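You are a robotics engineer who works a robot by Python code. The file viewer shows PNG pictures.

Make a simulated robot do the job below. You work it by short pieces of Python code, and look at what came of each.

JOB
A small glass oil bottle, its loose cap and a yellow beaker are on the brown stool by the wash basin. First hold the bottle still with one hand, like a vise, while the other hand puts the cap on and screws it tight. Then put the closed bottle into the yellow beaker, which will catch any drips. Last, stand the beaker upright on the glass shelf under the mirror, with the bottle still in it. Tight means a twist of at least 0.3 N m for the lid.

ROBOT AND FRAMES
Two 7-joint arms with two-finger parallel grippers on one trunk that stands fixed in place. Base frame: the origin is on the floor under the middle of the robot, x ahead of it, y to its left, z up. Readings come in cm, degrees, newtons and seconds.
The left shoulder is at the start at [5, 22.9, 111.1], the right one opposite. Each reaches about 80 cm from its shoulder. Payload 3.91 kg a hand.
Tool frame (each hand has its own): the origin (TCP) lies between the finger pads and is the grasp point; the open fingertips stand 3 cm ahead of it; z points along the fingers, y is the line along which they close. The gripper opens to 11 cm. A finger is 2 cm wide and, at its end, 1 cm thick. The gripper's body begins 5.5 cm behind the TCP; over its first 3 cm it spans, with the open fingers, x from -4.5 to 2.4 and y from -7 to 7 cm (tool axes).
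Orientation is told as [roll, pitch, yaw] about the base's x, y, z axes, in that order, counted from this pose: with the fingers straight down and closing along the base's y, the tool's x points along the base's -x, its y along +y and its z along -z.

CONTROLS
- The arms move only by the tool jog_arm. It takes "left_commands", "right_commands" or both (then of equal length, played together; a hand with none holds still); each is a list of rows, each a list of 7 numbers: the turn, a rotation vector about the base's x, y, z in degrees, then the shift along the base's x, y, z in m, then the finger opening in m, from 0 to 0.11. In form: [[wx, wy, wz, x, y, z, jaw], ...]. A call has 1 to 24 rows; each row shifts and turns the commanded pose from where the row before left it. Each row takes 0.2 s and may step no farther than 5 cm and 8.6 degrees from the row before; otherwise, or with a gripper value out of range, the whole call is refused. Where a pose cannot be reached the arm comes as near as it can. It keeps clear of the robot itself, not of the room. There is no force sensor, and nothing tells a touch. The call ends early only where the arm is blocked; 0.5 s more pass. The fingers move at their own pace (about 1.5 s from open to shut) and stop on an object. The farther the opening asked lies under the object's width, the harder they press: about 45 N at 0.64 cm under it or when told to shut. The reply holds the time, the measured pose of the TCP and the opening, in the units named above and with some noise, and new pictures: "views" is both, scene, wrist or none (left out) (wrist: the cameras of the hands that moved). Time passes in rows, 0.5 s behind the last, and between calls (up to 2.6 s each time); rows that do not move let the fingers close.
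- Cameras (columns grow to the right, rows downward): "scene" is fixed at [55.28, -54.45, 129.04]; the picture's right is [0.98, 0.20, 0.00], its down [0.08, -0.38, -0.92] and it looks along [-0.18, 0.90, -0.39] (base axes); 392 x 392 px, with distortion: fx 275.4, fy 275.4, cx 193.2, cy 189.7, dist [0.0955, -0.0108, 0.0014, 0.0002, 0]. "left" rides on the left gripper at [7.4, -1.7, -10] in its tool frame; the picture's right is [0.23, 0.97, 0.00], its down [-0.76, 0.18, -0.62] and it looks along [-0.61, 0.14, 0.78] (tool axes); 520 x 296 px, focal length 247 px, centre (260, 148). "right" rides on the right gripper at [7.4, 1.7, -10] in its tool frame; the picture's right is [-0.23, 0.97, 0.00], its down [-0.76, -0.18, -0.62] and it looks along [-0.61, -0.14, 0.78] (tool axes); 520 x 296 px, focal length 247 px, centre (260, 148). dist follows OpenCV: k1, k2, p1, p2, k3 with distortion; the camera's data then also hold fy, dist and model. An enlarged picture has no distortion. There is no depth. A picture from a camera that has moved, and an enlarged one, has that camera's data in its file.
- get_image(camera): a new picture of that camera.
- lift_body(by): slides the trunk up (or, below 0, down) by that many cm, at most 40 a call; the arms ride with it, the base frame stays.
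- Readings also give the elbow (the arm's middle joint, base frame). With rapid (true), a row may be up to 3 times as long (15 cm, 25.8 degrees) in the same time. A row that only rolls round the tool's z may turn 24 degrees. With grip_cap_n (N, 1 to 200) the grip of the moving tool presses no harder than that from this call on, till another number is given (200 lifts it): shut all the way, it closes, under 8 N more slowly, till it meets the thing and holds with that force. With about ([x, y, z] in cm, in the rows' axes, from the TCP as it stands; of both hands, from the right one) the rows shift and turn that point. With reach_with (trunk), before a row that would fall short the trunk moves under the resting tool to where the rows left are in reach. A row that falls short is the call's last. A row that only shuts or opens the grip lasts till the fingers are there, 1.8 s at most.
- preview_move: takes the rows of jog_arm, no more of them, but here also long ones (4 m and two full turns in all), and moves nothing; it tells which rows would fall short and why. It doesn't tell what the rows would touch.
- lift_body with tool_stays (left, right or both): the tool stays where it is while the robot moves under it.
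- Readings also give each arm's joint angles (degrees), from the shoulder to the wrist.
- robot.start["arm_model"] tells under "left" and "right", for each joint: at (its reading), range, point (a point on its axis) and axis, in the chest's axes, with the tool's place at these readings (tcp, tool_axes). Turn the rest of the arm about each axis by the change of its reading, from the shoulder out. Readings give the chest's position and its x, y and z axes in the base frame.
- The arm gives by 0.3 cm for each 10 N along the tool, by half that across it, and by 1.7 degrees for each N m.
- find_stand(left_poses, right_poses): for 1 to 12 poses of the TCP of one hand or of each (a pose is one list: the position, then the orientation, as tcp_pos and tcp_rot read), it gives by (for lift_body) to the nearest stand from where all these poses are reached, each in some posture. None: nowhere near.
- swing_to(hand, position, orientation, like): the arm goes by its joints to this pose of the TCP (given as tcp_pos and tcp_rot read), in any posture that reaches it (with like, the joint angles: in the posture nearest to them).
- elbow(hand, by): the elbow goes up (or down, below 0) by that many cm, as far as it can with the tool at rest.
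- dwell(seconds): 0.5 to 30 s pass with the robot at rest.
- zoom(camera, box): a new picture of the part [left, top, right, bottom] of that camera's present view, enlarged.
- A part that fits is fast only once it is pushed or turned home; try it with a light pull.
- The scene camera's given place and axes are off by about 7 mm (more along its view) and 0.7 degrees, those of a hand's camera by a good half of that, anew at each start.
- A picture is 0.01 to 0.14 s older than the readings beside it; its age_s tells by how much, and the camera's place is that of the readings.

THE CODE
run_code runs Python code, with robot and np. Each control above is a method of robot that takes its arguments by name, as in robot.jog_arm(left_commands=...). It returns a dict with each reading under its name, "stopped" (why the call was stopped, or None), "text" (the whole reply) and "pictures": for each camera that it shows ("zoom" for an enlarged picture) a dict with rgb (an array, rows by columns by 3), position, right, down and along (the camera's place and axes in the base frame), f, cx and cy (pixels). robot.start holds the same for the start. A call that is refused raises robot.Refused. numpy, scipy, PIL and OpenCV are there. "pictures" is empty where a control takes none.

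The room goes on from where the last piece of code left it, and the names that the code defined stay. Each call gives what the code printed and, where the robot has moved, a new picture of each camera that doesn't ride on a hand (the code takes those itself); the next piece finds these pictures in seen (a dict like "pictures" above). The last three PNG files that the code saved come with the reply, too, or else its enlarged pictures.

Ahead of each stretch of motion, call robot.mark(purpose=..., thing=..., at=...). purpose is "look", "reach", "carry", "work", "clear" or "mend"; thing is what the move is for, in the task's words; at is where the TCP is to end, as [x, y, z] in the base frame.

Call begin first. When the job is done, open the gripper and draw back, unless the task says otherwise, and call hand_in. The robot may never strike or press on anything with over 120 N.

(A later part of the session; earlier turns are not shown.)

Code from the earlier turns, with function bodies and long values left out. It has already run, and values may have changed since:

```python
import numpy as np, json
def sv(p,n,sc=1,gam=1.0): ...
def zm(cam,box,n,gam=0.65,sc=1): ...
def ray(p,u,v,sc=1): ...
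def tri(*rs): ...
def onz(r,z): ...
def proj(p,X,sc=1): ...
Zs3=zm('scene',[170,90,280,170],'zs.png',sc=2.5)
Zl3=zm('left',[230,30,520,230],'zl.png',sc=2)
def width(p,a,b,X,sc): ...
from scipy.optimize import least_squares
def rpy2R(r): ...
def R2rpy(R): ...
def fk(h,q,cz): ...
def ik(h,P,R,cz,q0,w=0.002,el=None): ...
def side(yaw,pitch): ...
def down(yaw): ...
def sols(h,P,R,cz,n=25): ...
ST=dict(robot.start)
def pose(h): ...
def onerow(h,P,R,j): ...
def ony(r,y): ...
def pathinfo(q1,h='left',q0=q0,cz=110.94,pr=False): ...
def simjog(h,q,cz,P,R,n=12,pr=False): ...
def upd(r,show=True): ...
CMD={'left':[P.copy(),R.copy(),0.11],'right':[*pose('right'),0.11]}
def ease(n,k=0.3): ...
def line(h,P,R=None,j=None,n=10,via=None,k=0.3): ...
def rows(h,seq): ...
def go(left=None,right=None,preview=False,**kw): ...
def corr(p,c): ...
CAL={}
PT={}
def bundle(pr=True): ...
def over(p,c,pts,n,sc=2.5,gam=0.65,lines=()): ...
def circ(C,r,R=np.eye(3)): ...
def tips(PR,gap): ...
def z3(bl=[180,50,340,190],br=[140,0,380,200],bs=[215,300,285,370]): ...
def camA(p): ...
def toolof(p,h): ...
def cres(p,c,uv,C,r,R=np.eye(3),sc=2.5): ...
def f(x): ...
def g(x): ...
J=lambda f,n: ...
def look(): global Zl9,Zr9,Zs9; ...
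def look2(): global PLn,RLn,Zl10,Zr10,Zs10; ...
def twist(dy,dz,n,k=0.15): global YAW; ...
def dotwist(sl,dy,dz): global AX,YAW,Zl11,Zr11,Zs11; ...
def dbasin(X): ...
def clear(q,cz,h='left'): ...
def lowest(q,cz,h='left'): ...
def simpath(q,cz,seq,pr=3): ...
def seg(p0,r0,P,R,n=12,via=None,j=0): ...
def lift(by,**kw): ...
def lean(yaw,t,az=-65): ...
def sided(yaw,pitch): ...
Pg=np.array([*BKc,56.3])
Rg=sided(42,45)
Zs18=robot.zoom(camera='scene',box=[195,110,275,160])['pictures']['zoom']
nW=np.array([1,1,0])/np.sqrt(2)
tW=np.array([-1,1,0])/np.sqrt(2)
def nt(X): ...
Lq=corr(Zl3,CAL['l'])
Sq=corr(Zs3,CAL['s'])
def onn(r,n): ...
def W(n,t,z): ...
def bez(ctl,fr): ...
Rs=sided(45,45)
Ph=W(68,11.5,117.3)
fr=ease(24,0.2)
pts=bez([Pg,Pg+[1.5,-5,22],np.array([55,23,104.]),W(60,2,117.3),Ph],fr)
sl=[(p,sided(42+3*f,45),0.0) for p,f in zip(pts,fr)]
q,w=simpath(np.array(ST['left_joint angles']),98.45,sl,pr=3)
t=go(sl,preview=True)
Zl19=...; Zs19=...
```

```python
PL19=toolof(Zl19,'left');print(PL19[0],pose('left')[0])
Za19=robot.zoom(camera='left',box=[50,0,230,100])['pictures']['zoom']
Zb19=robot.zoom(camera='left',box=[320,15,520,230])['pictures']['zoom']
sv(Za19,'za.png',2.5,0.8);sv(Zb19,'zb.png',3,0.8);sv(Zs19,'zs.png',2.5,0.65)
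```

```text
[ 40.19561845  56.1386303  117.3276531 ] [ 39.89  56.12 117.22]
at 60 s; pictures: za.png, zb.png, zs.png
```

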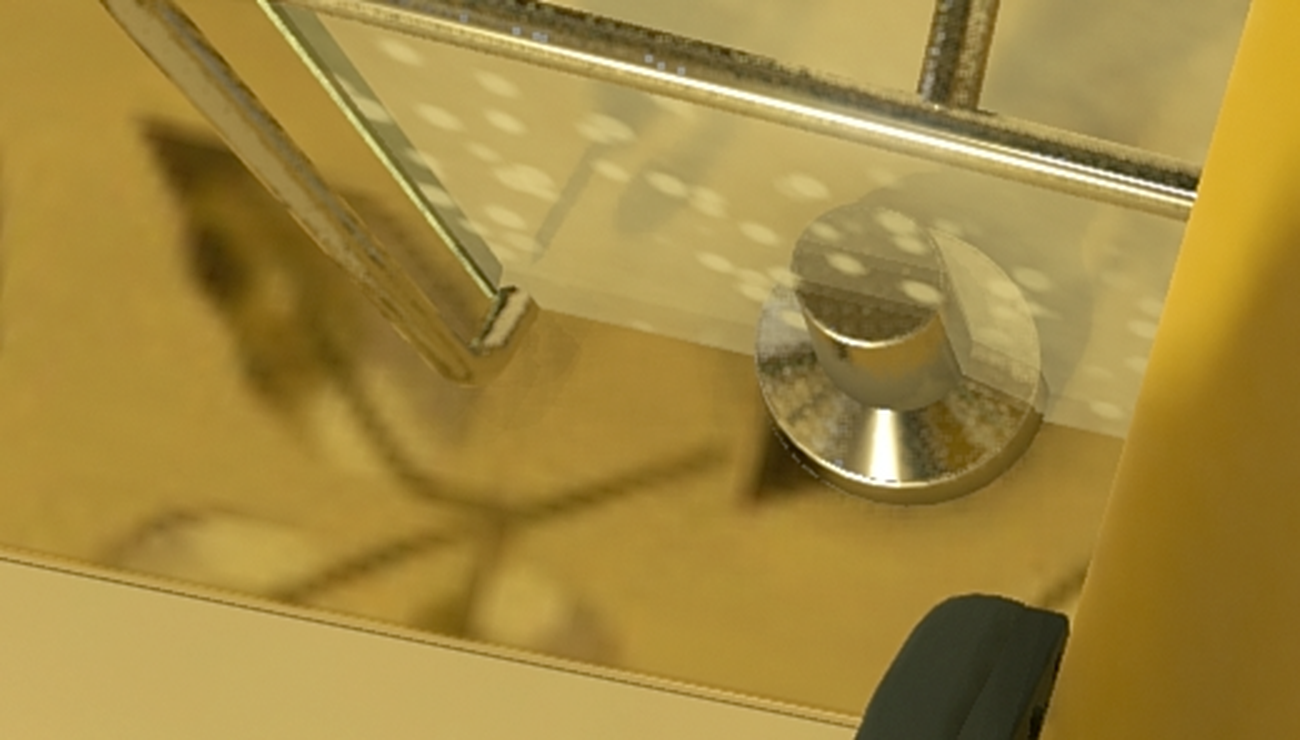

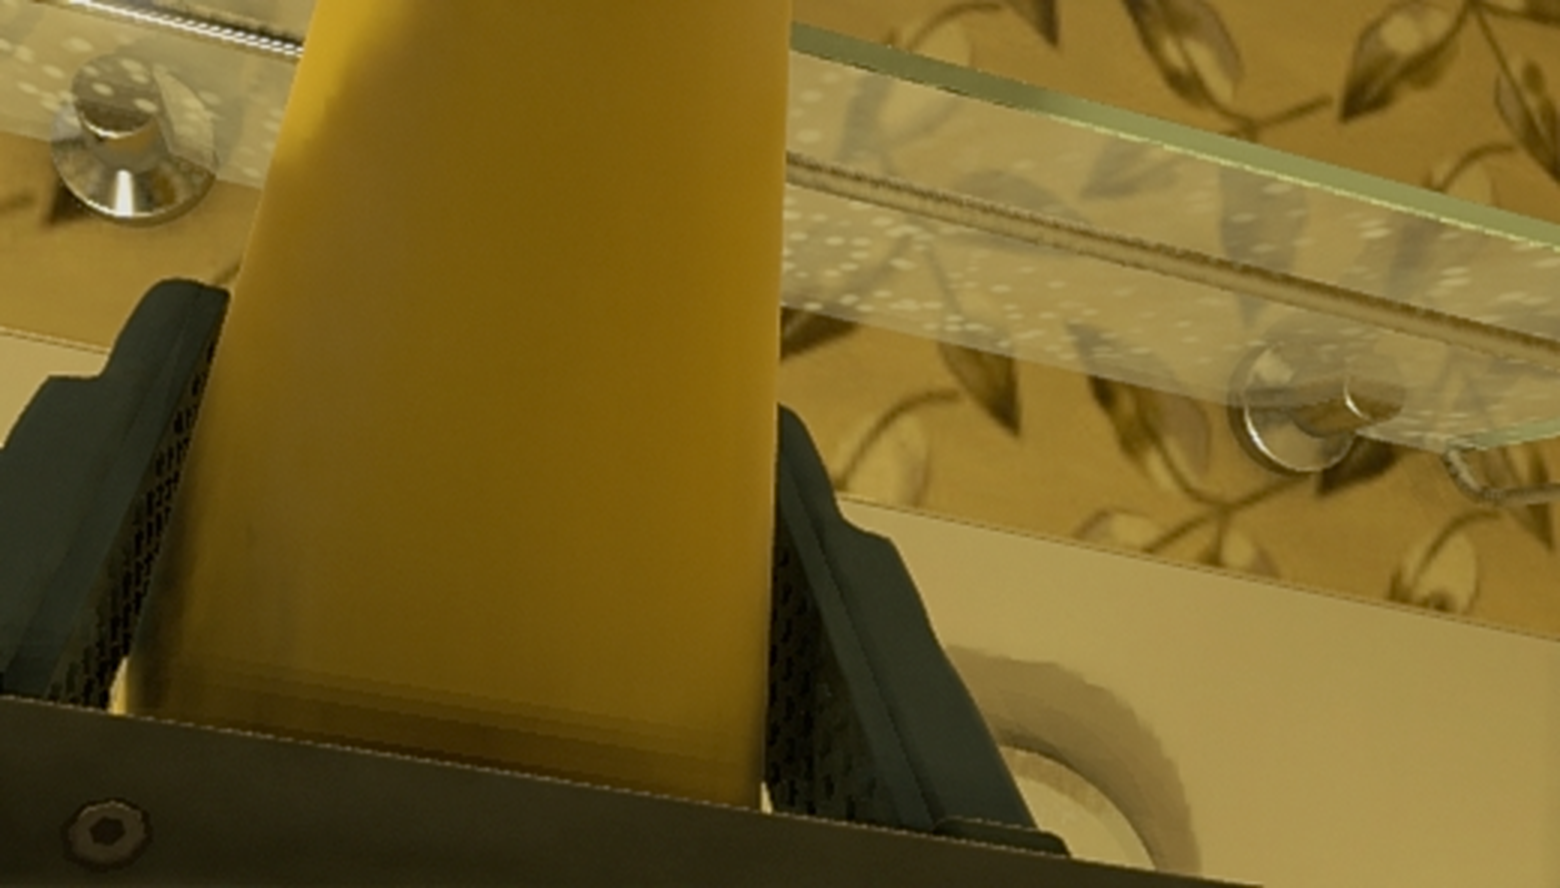

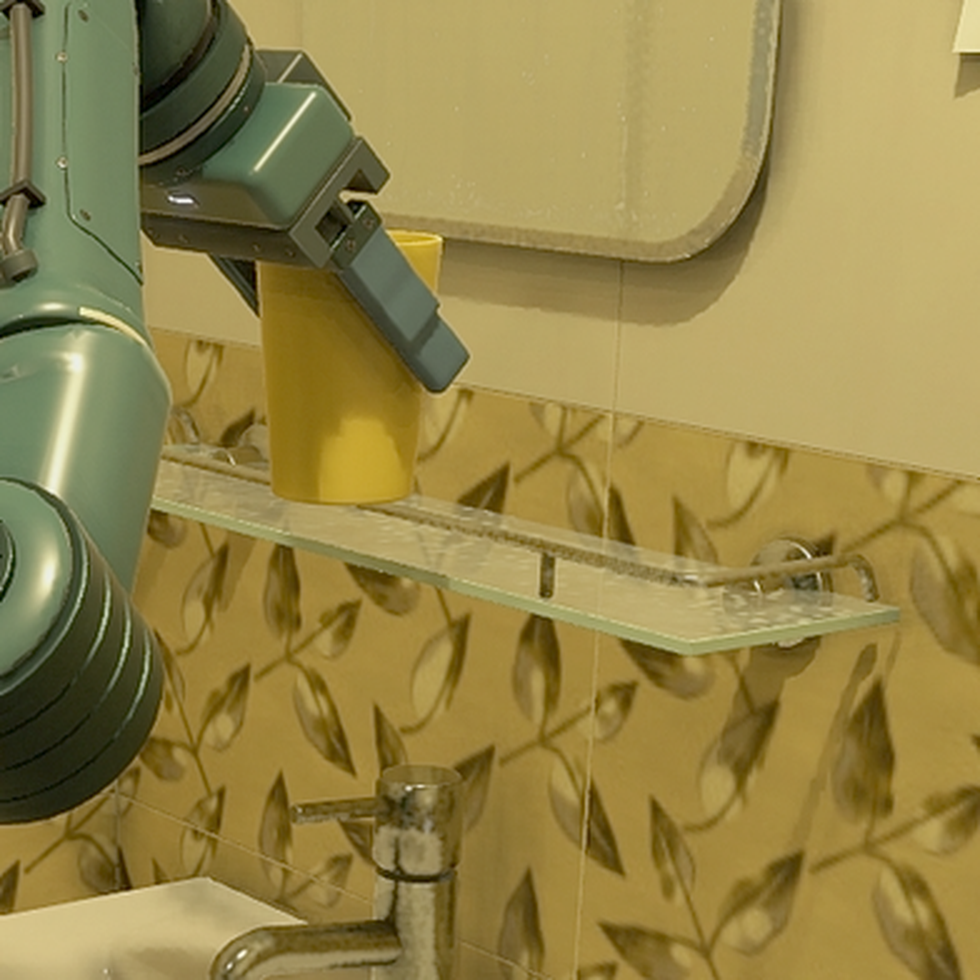

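```python
LN={'front':[(Zb19,'l',3,[(800,50),(1200,160),(1555,249)]),(Zl3,'l',2,[(229,412),(600,243),(1038,38)]),(Zs19,'s',2.5,[(683,642),(400,567),(160,503)])],
'rail':[(Za19,'l',2.5,[(700,82),(1190,192)]),(Zb19,'l',3,[(800,170),(1200,268),(1555,353)]),(Zl3,'l',2,[(260,434),(500,327),(1038,90)]),(Zs19,'s',2.5,[(680,578),(545,546),(380,510)])],
'back':[(Za19,'l',2.5,[(545,309),(750,355),(1120,437)]),(Zb19,'l',3,[(790,305),(1220,402)]),(Zl3,'l',2,[(450,467),(750,350),(1038,245)]),(Zs19,'s',2.5,[(897,607),(500,512)])],
'wall':[(Za19,'l',2.5,[(0,557),(850,727)]),(Zb19,'l',3,[(845,497),(1555,637)]),(Zl3,'l',2,[(800,440),(1038,350)]),(Zs19,'s',2.5,[(160,328),(610,412),(975,473)])]}
def fl(x,use=(0,1,2)):
    a=np.radians(45+x[0]);n_=np.array([np.cos(a),np.sin(a),0]);t_=np.array([-np.sin(a),np.cos(a),0]);e=[]
    for i,k in enumerate(LN):
        X0=W(x[1+2*i],13,x[2+2*i])
        for p,c,sc,uvs in LN[k]:
            g_=2 if c=='s' else (1 if p is Zl3 else 0)
            if g_ not in use: continue
            for uv in uvs:
                o,d=ray(corr(p,CAL[c]),*uv,sc);m=np.cross(d,t_);e.append((X0-o)@m/np.linalg.norm(m))
    return np.array(e)
for use in ((0,1,2),(0,1),(0,2)):
    s=least_squares(fl,[0,73.3,105.8,74,108,85,105.8,85.3,112],args=(use,));print(use,s.x.round(2),np.abs(s.fun).max().round(2))
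print('TCP by camera',nt(PL19[0]),'reading',nt(pose('left')[0]),'cmd',nt(CMD['left'][0]))
Sq=corr(Zs19,CAL['s']);y_=PL19[0][1]
print('beaker in scene',ony(ray(Sq,341,491,2.5),y_),ony(ray(Sq,349,237,2.5),y_))
print('mirror corner',[nt(onn(ray(corr(Zb19,CAL['l']),1020,757,3),n)) for n in (82,83,84,85)],[nt(onn(ray(Sq,450,239,2.5),n)) for n in (82,83,84,85)])
for uv in [(800,562),(920,520),(1038,483)]: print([nt(onn(ray(Lq,*uv,2),n)) for n in (82,83,84,85)])
```

```text
(0, 1, 2) [ -0.19  73.62 105.78  74.3  107.94  84.95 106.07  86.26 111.34] 0.35
(0, 1) [-1.0000e-01  7.2510e+01  1.0697e+02  7.3640e+01  1.0853e+02  8.4340e+01
  1.0650e+02  8.5780e+01  1.1166e+02] 0.18
(0, 2) [  0.21  75.01 105.19  75.58 107.39  87.62 105.05  97.29 108.81] 0.13
TCP by camera [ 68.12  11.27 117.33] reading [ 67.89  11.48 117.22] cmd [ 68.   11.5 117.3]
beaker in scene [ 40.4  56.1 109.7] [ 40.5  56.1 119.6]
mirror corner [array([ 82.  ,  29.  , 118.83]), array([ 83.  ,  29.74, 118.82]), array([ 84.  ,  30.48, 118.81]), array([ 85.  ,  31.23, 118.81])] [array([ 82.  ,  21.54, 118.14]), array([ 83.  ,  22.76, 118.  ]), array([ 84.  ,  23.98, 117.87]), array([ 85.  ,  25.2 , 117.74])]
[array([ 82.  ,  19.25, 120.11]), array([ 83.  ,  19.4 , 119.56]), array([ 84.  ,  19.54, 119.02]), array([ 85.  ,  19.69, 118.47])]
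[array([ 82.  ,  23.77, 119.84]), array([ 83.  ,  24.05, 119.28]), array([ 84.  ,  24.33, 118.73]), array([ 85.  ,  24.62, 118.18])]
[array([ 82.  ,  27.74, 119.75]), array([ 83.  ,  28.14, 119.2 ]), array([ 84.  ,  28.55, 118.65]), array([ 85.  ,  28.95, 118.09])]
at 60 s; pictures: none, as the robot has not moved
```

```python
Pn=W(79.2,13,114.3)
fr=ease(12,0.3)
pts=bez([Ph,W(74,12.4,118.0),W(79.3,13,118.2),W(79.0,13,118.0),Pn],fr)
print([tuple(nt(p)[[0,2]]) for p in pts])
sl=[(p,Rs,0.0) for p in pts]
t=go(sl,preview=True)
ok=all(p[2]>117.0 or p@nW>78.2 or p@nW<70.5 for p in pts);print(ok)
def look3():
    global Zl20,Zs20
    Zl20=robot.zoom(camera='left',box=[0,0,520,296])['pictures']['zoom'];Zs20=robot.zoom(camera='scene',box=[195,90,260,155])['pictures']['zoom']
    print('cam',nt(toolof(Zl20,'left')[0]),'reading',nt(pose('left')[0]),'cmd',nt(CMD['left'][0]))
    sv(Zl20,'zl.png',2,0.7);sv(Zs20,'zs.png',2.5,0.65)
if 'every row' in t and ok:
    robot.mark(purpose='carry',thing='yellow beaker',at=W(79.2,13,113.3).round(1).tolist())
    r=go(sl,views='none');look3()
```

```text
length 13.9
[(np.float64(68.42), np.float64(117.35)), (np.float64(69.25), np.float64(117.44)), (np.float64(70.48), np.float64(117.56)), (np.float64(71.94), np.float64(117.69)), (np.float64(73.4), np.float64(117.8)), (np.float64(74.86), np.float64(117.87)), (np.float64(76.33), np.float64(117.87)), (np.float64(77.78), np.float64(117.68)), (np.float64(78.89), np.float64(116.78)), (np.float64(79.13), np.float64(115.56)), (np.float64(79.18), np.float64(114.73)), (np.float64(79.2), np.float64(114.3))]
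left_commands max turn 0.0 max step 0.015
every row is in reach
True
t: 62.3
left_tcp_pos: [46.8, 65.24, 114.33]
left_tcp_rot: [0.2, -45.1, 45.0]
left_finger_gap: 7.02
left_joint angles: [110.8, 13.9, 53.9, 61.1, -69.0, -87.9, -30.0]
left_elbow: [32.49, 31.67, 109.85]
right_tcp_pos: [55.09, -0.5, 65.48]
right_tcp_rot: [-0.2, 82.1, -122.2]
right_finger_gap: 6.0
right_joint angles: [33.7, 25.0, -57.2, 76.1, 137.8, -17.5, 81.2]
right_elbow: [21.62, -34.51, 75.02]
left joints allow a turn about the tool's z of: [150.0, -200.0]
trunk travel left (down, up): [-20.4, 29.9]
chest position: [-0.03, -0.02, 98.26]
chest axes: [[1.0, 0.0, 0.0], [0.0, 1.0, -0.0001], [0.0, 0.0001, 1.0]]
left err [-0.01  0.04  0.03] [0.17 0.03 0.14]
cam [ 79.22  13.04 114.28] reading [ 79.22  13.04 114.33] cmd [ 79.2  13.  114.3]
at 62 s; pictures: scene, zl.png, zs.png
```

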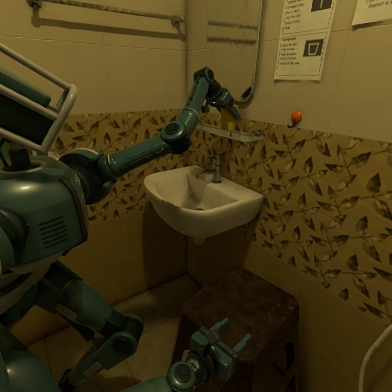

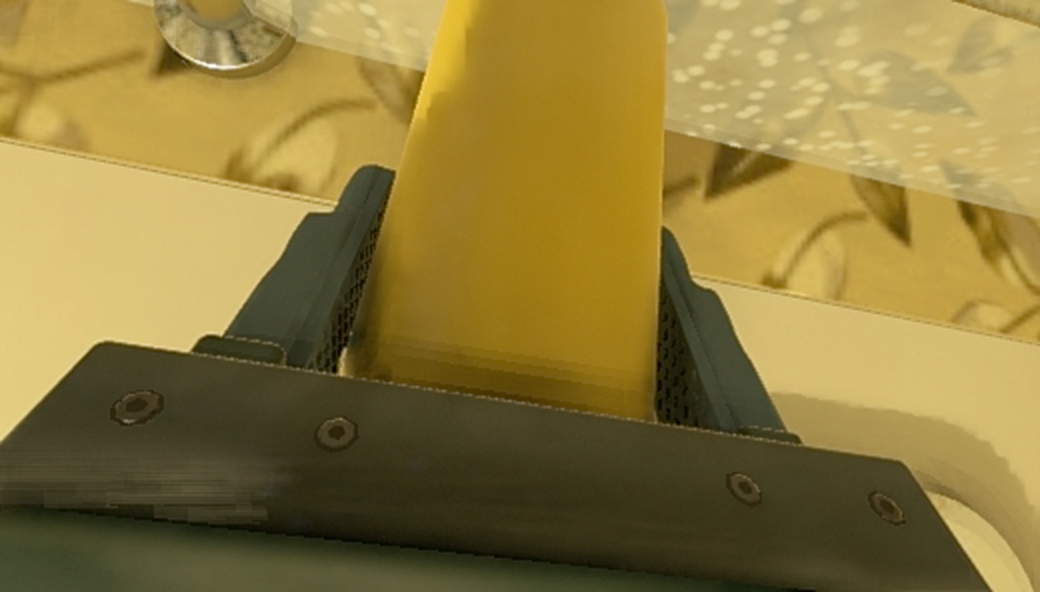

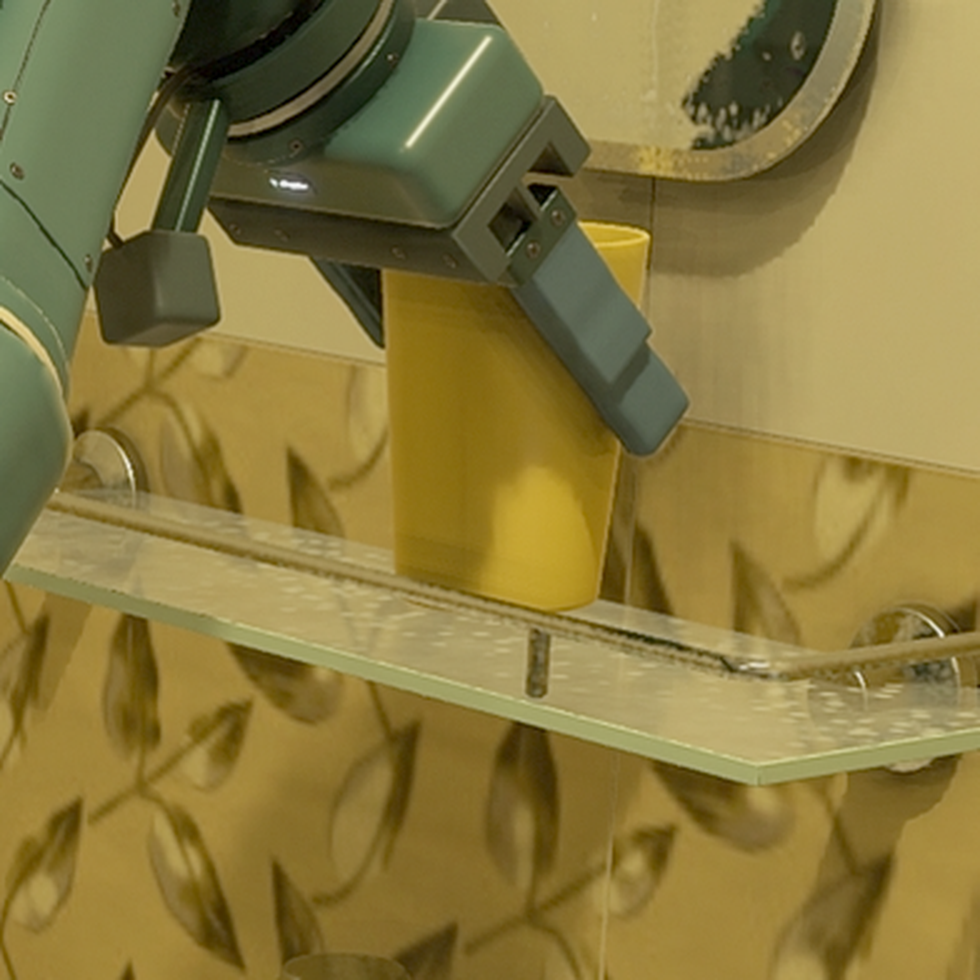

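```python
robot.mark(purpose='carry',thing='yellow beaker',at=W(79.2,13,113.2).round(1).tolist())
r=go([(Pn-[0,0,d],Rs,0.0) for d in (0.3,0.6,0.85,1.05,1.15)],views='none');look3()
```

```text
t: 63.5
left_tcp_pos: [46.72, 65.15, 113.41]
left_tcp_rot: [0.4, -45.5, 44.7]
left_finger_gap: 7.02
left_joint angles: [109.3, 13.3, 54.3, 63.2, -68.3, -87.5, -31.0]
left_elbow: [32.5, 31.61, 108.91]
right_tcp_pos: [55.07, -0.52, 65.49]
right_tcp_rot: [-0.1, 82.3, -122.1]
right_finger_gap: 6.0
right_joint angles: [33.6, 24.9, -57.1, 76.1, 137.8, -17.6, 81.1]
right_elbow: [21.97, -34.46, 74.88]
left joints allow a turn about the tool's z of: [180.0, -200.0]
trunk travel left (down, up): [-20.4, 29.9]
chest position: [0.08, 0.0, 98.3]
chest axes: [[1.0, 0.0, 0.0004], [0.0, 1.0, 0.0007], [-0.0004, -0.0007, 1.0]]
left err [-0.09 -0.05  0.26] [ 0.55 -0.16 -0.02]
cam [ 79.16  12.99 113.56] reading [ 79.1   13.03 113.41] cmd [ 79.2   13.   113.15]
at 64 s; pictures: scene, zl.png, zs.png
```

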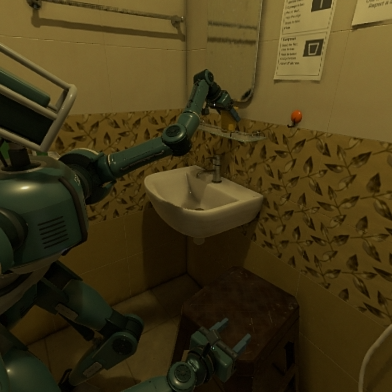

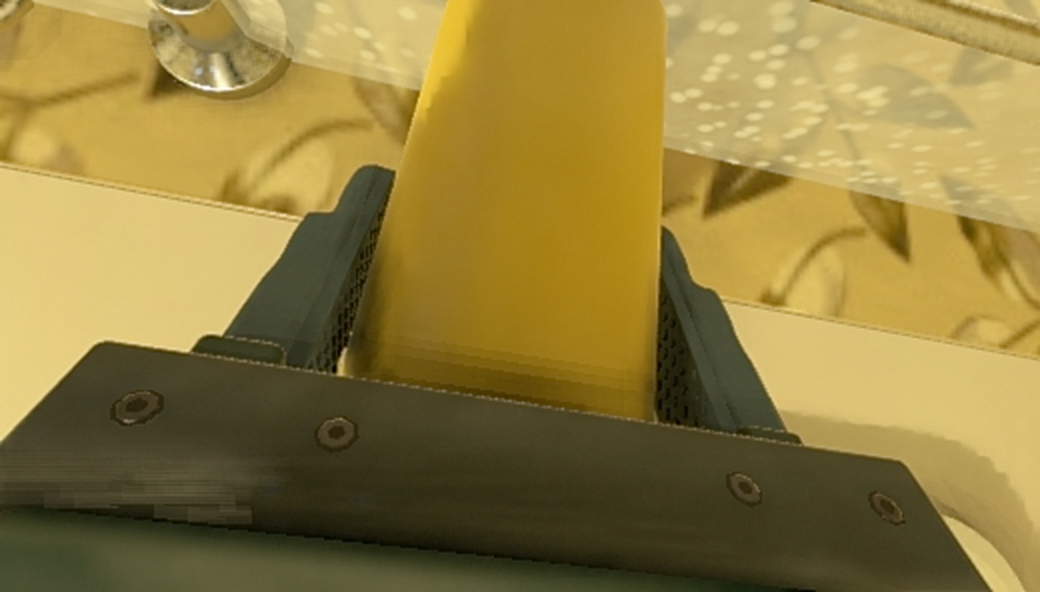

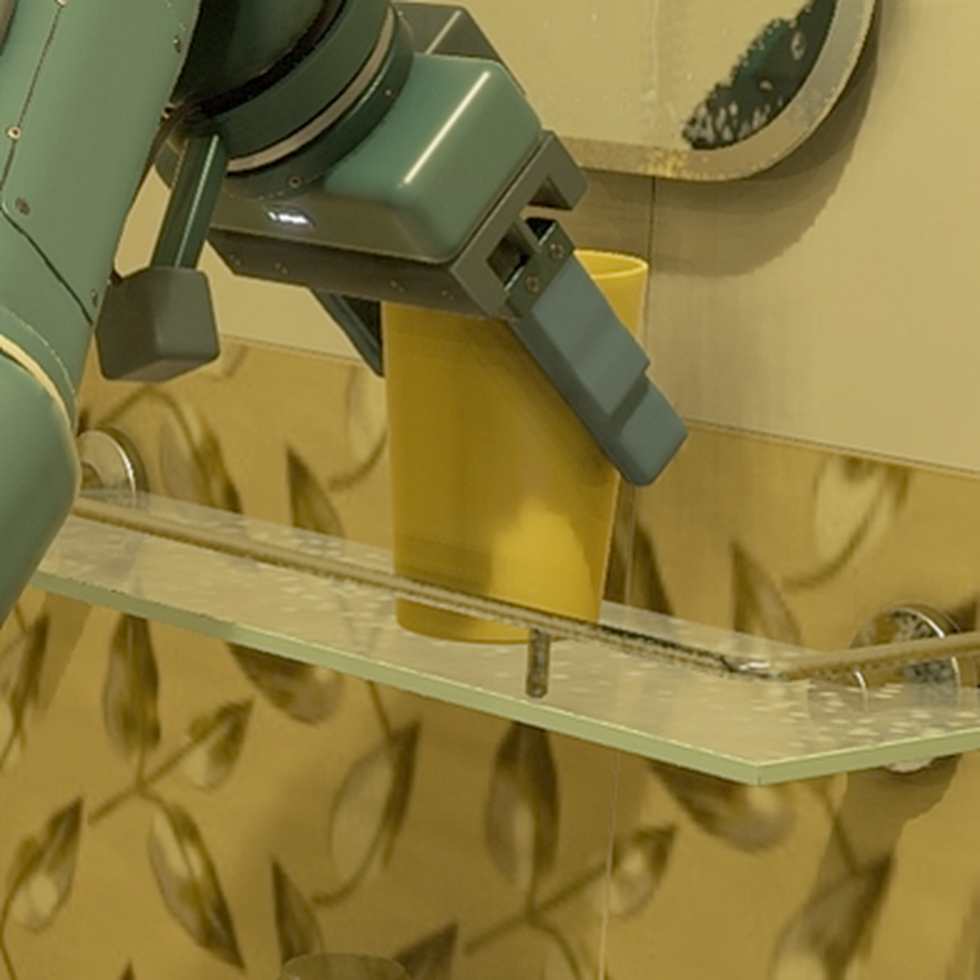

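```python
p0=CMD['left'][0]+[0,0,0.22];Pw=W(68.5,12.5,126.5)
sl=[(p0,Rs,0.0),(p0,Rs,0.10)]+[(p,Rs,0.10) for p in bez([p0,p0+W(-5,0,5.5),Pw],ease(9,0.35))]
t=go(sl,preview=True)
if 'every row' in t:
    robot.mark(purpose='clear',thing='yellow beaker',at=Pw.round(1).tolist())
    r=go(sl,views='none');look3()
    Zl21=robot.zoom(camera='left',box=[190,0,330,110])['pictures']['zoom'];sv(Zl21,'za.png',2.5,0.7)
```

```text
length 17.0
left_commands max turn 0.0 max step 0.025
every row is in reach
t: 66.5
left_tcp_pos: [39.66, 57.26, 126.59]
left_tcp_rot: [0.0, -45.1, 45.1]
left_finger_gap: 10.02
left_joint angles: [125.0, 7.8, 43.3, 60.6, -77.8, -102.6, -29.9]
left_elbow: [29.3, 28.27, 117.26]
right_tcp_pos: [55.07, -0.48, 65.46]
right_tcp_rot: [-0.3, 82.2, -122.3]
right_finger_gap: 6.0
right_joint angles: [33.4, 24.8, -57.0, 75.8, 137.9, -17.7, 80.9]
right_elbow: [21.94, -34.49, 74.76]
left joints allow a turn about the tool's z of: [140.0, -200.0]
trunk travel left (down, up): [-20.4, 29.9]
chest position: [-0.09, 0.12, 98.3]
chest axes: [[1.0, 0.0, 0.0], [0.0, 1.0, 0.0], [0.0, 0.0, 1.0]]
left err [ 0.06 -0.02  0.09] [ 0.07 -0.07  0.1 ]
cam [ 68.67  12.26 126.74] reading [ 68.53  12.45 126.59] cmd [ 68.5  12.5 126.5]
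at 66 s; pictures: scene, zl.png, zs.png, za.png
```

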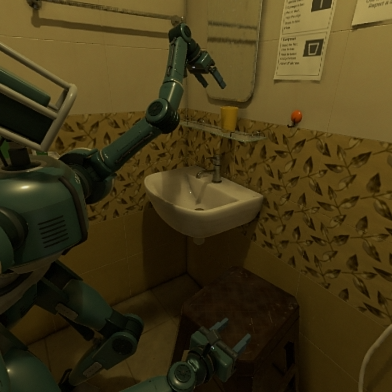

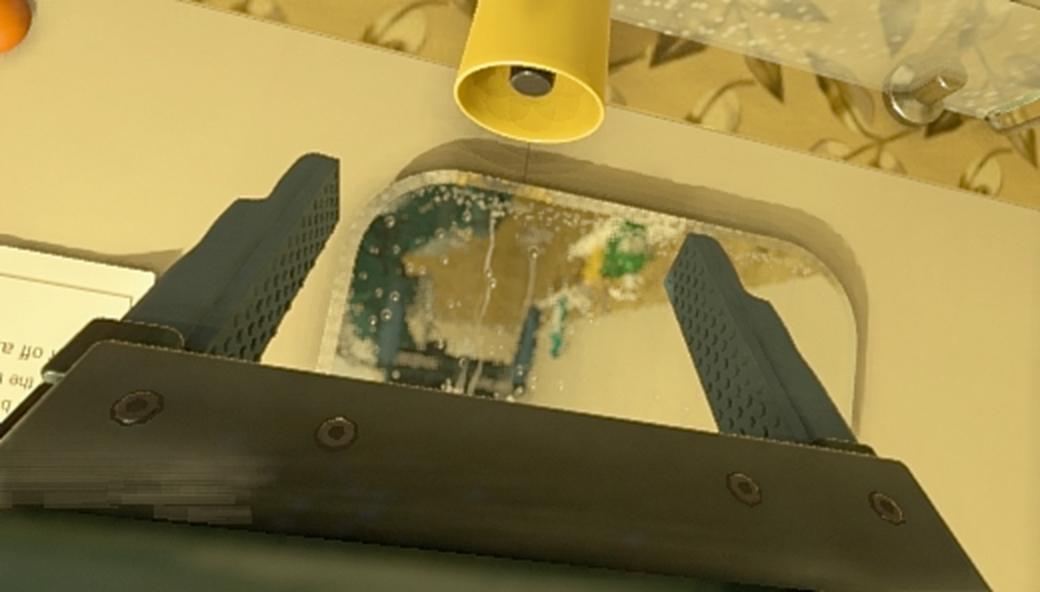

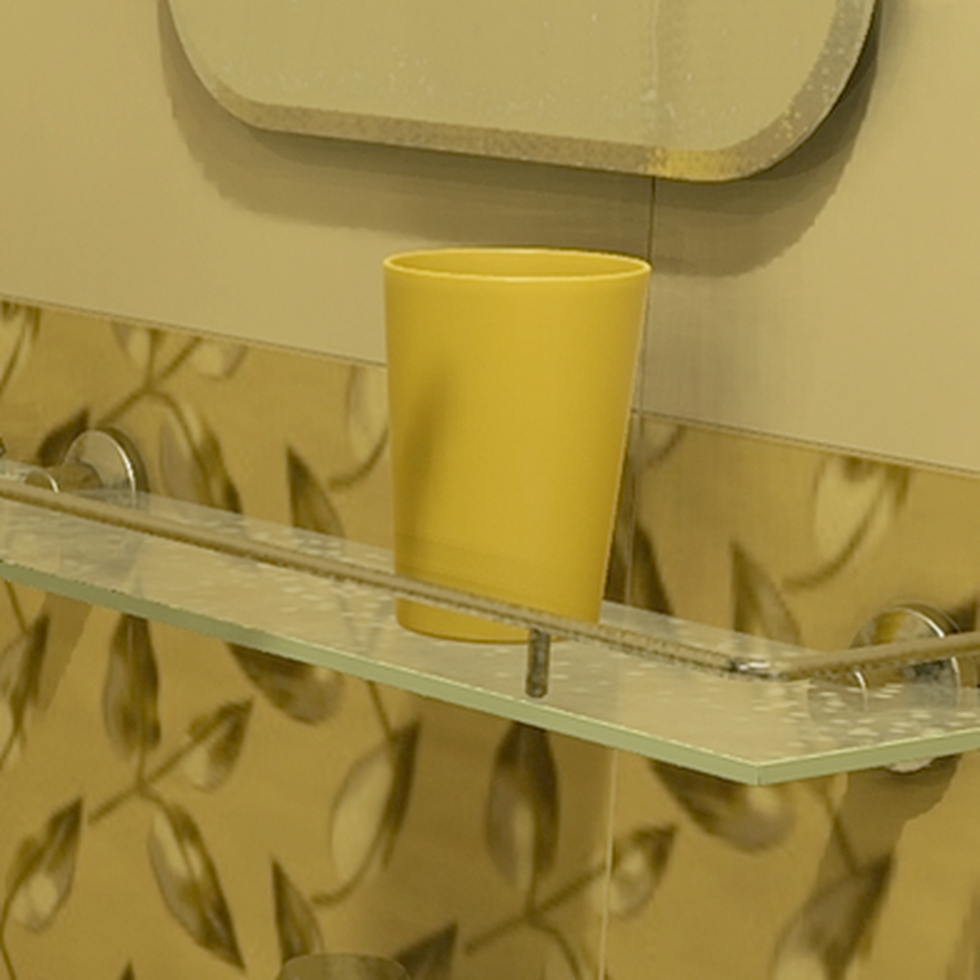

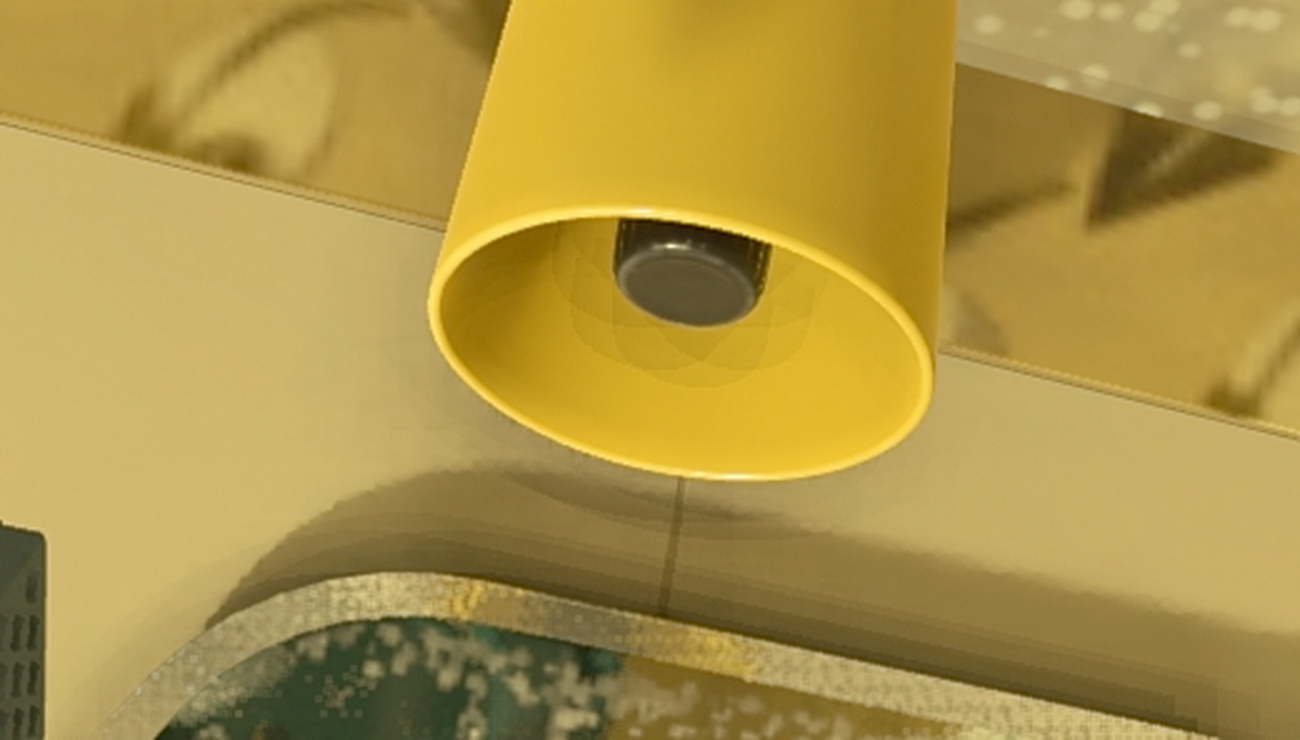

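Request:
hand_in()

```text
Handed in.
```

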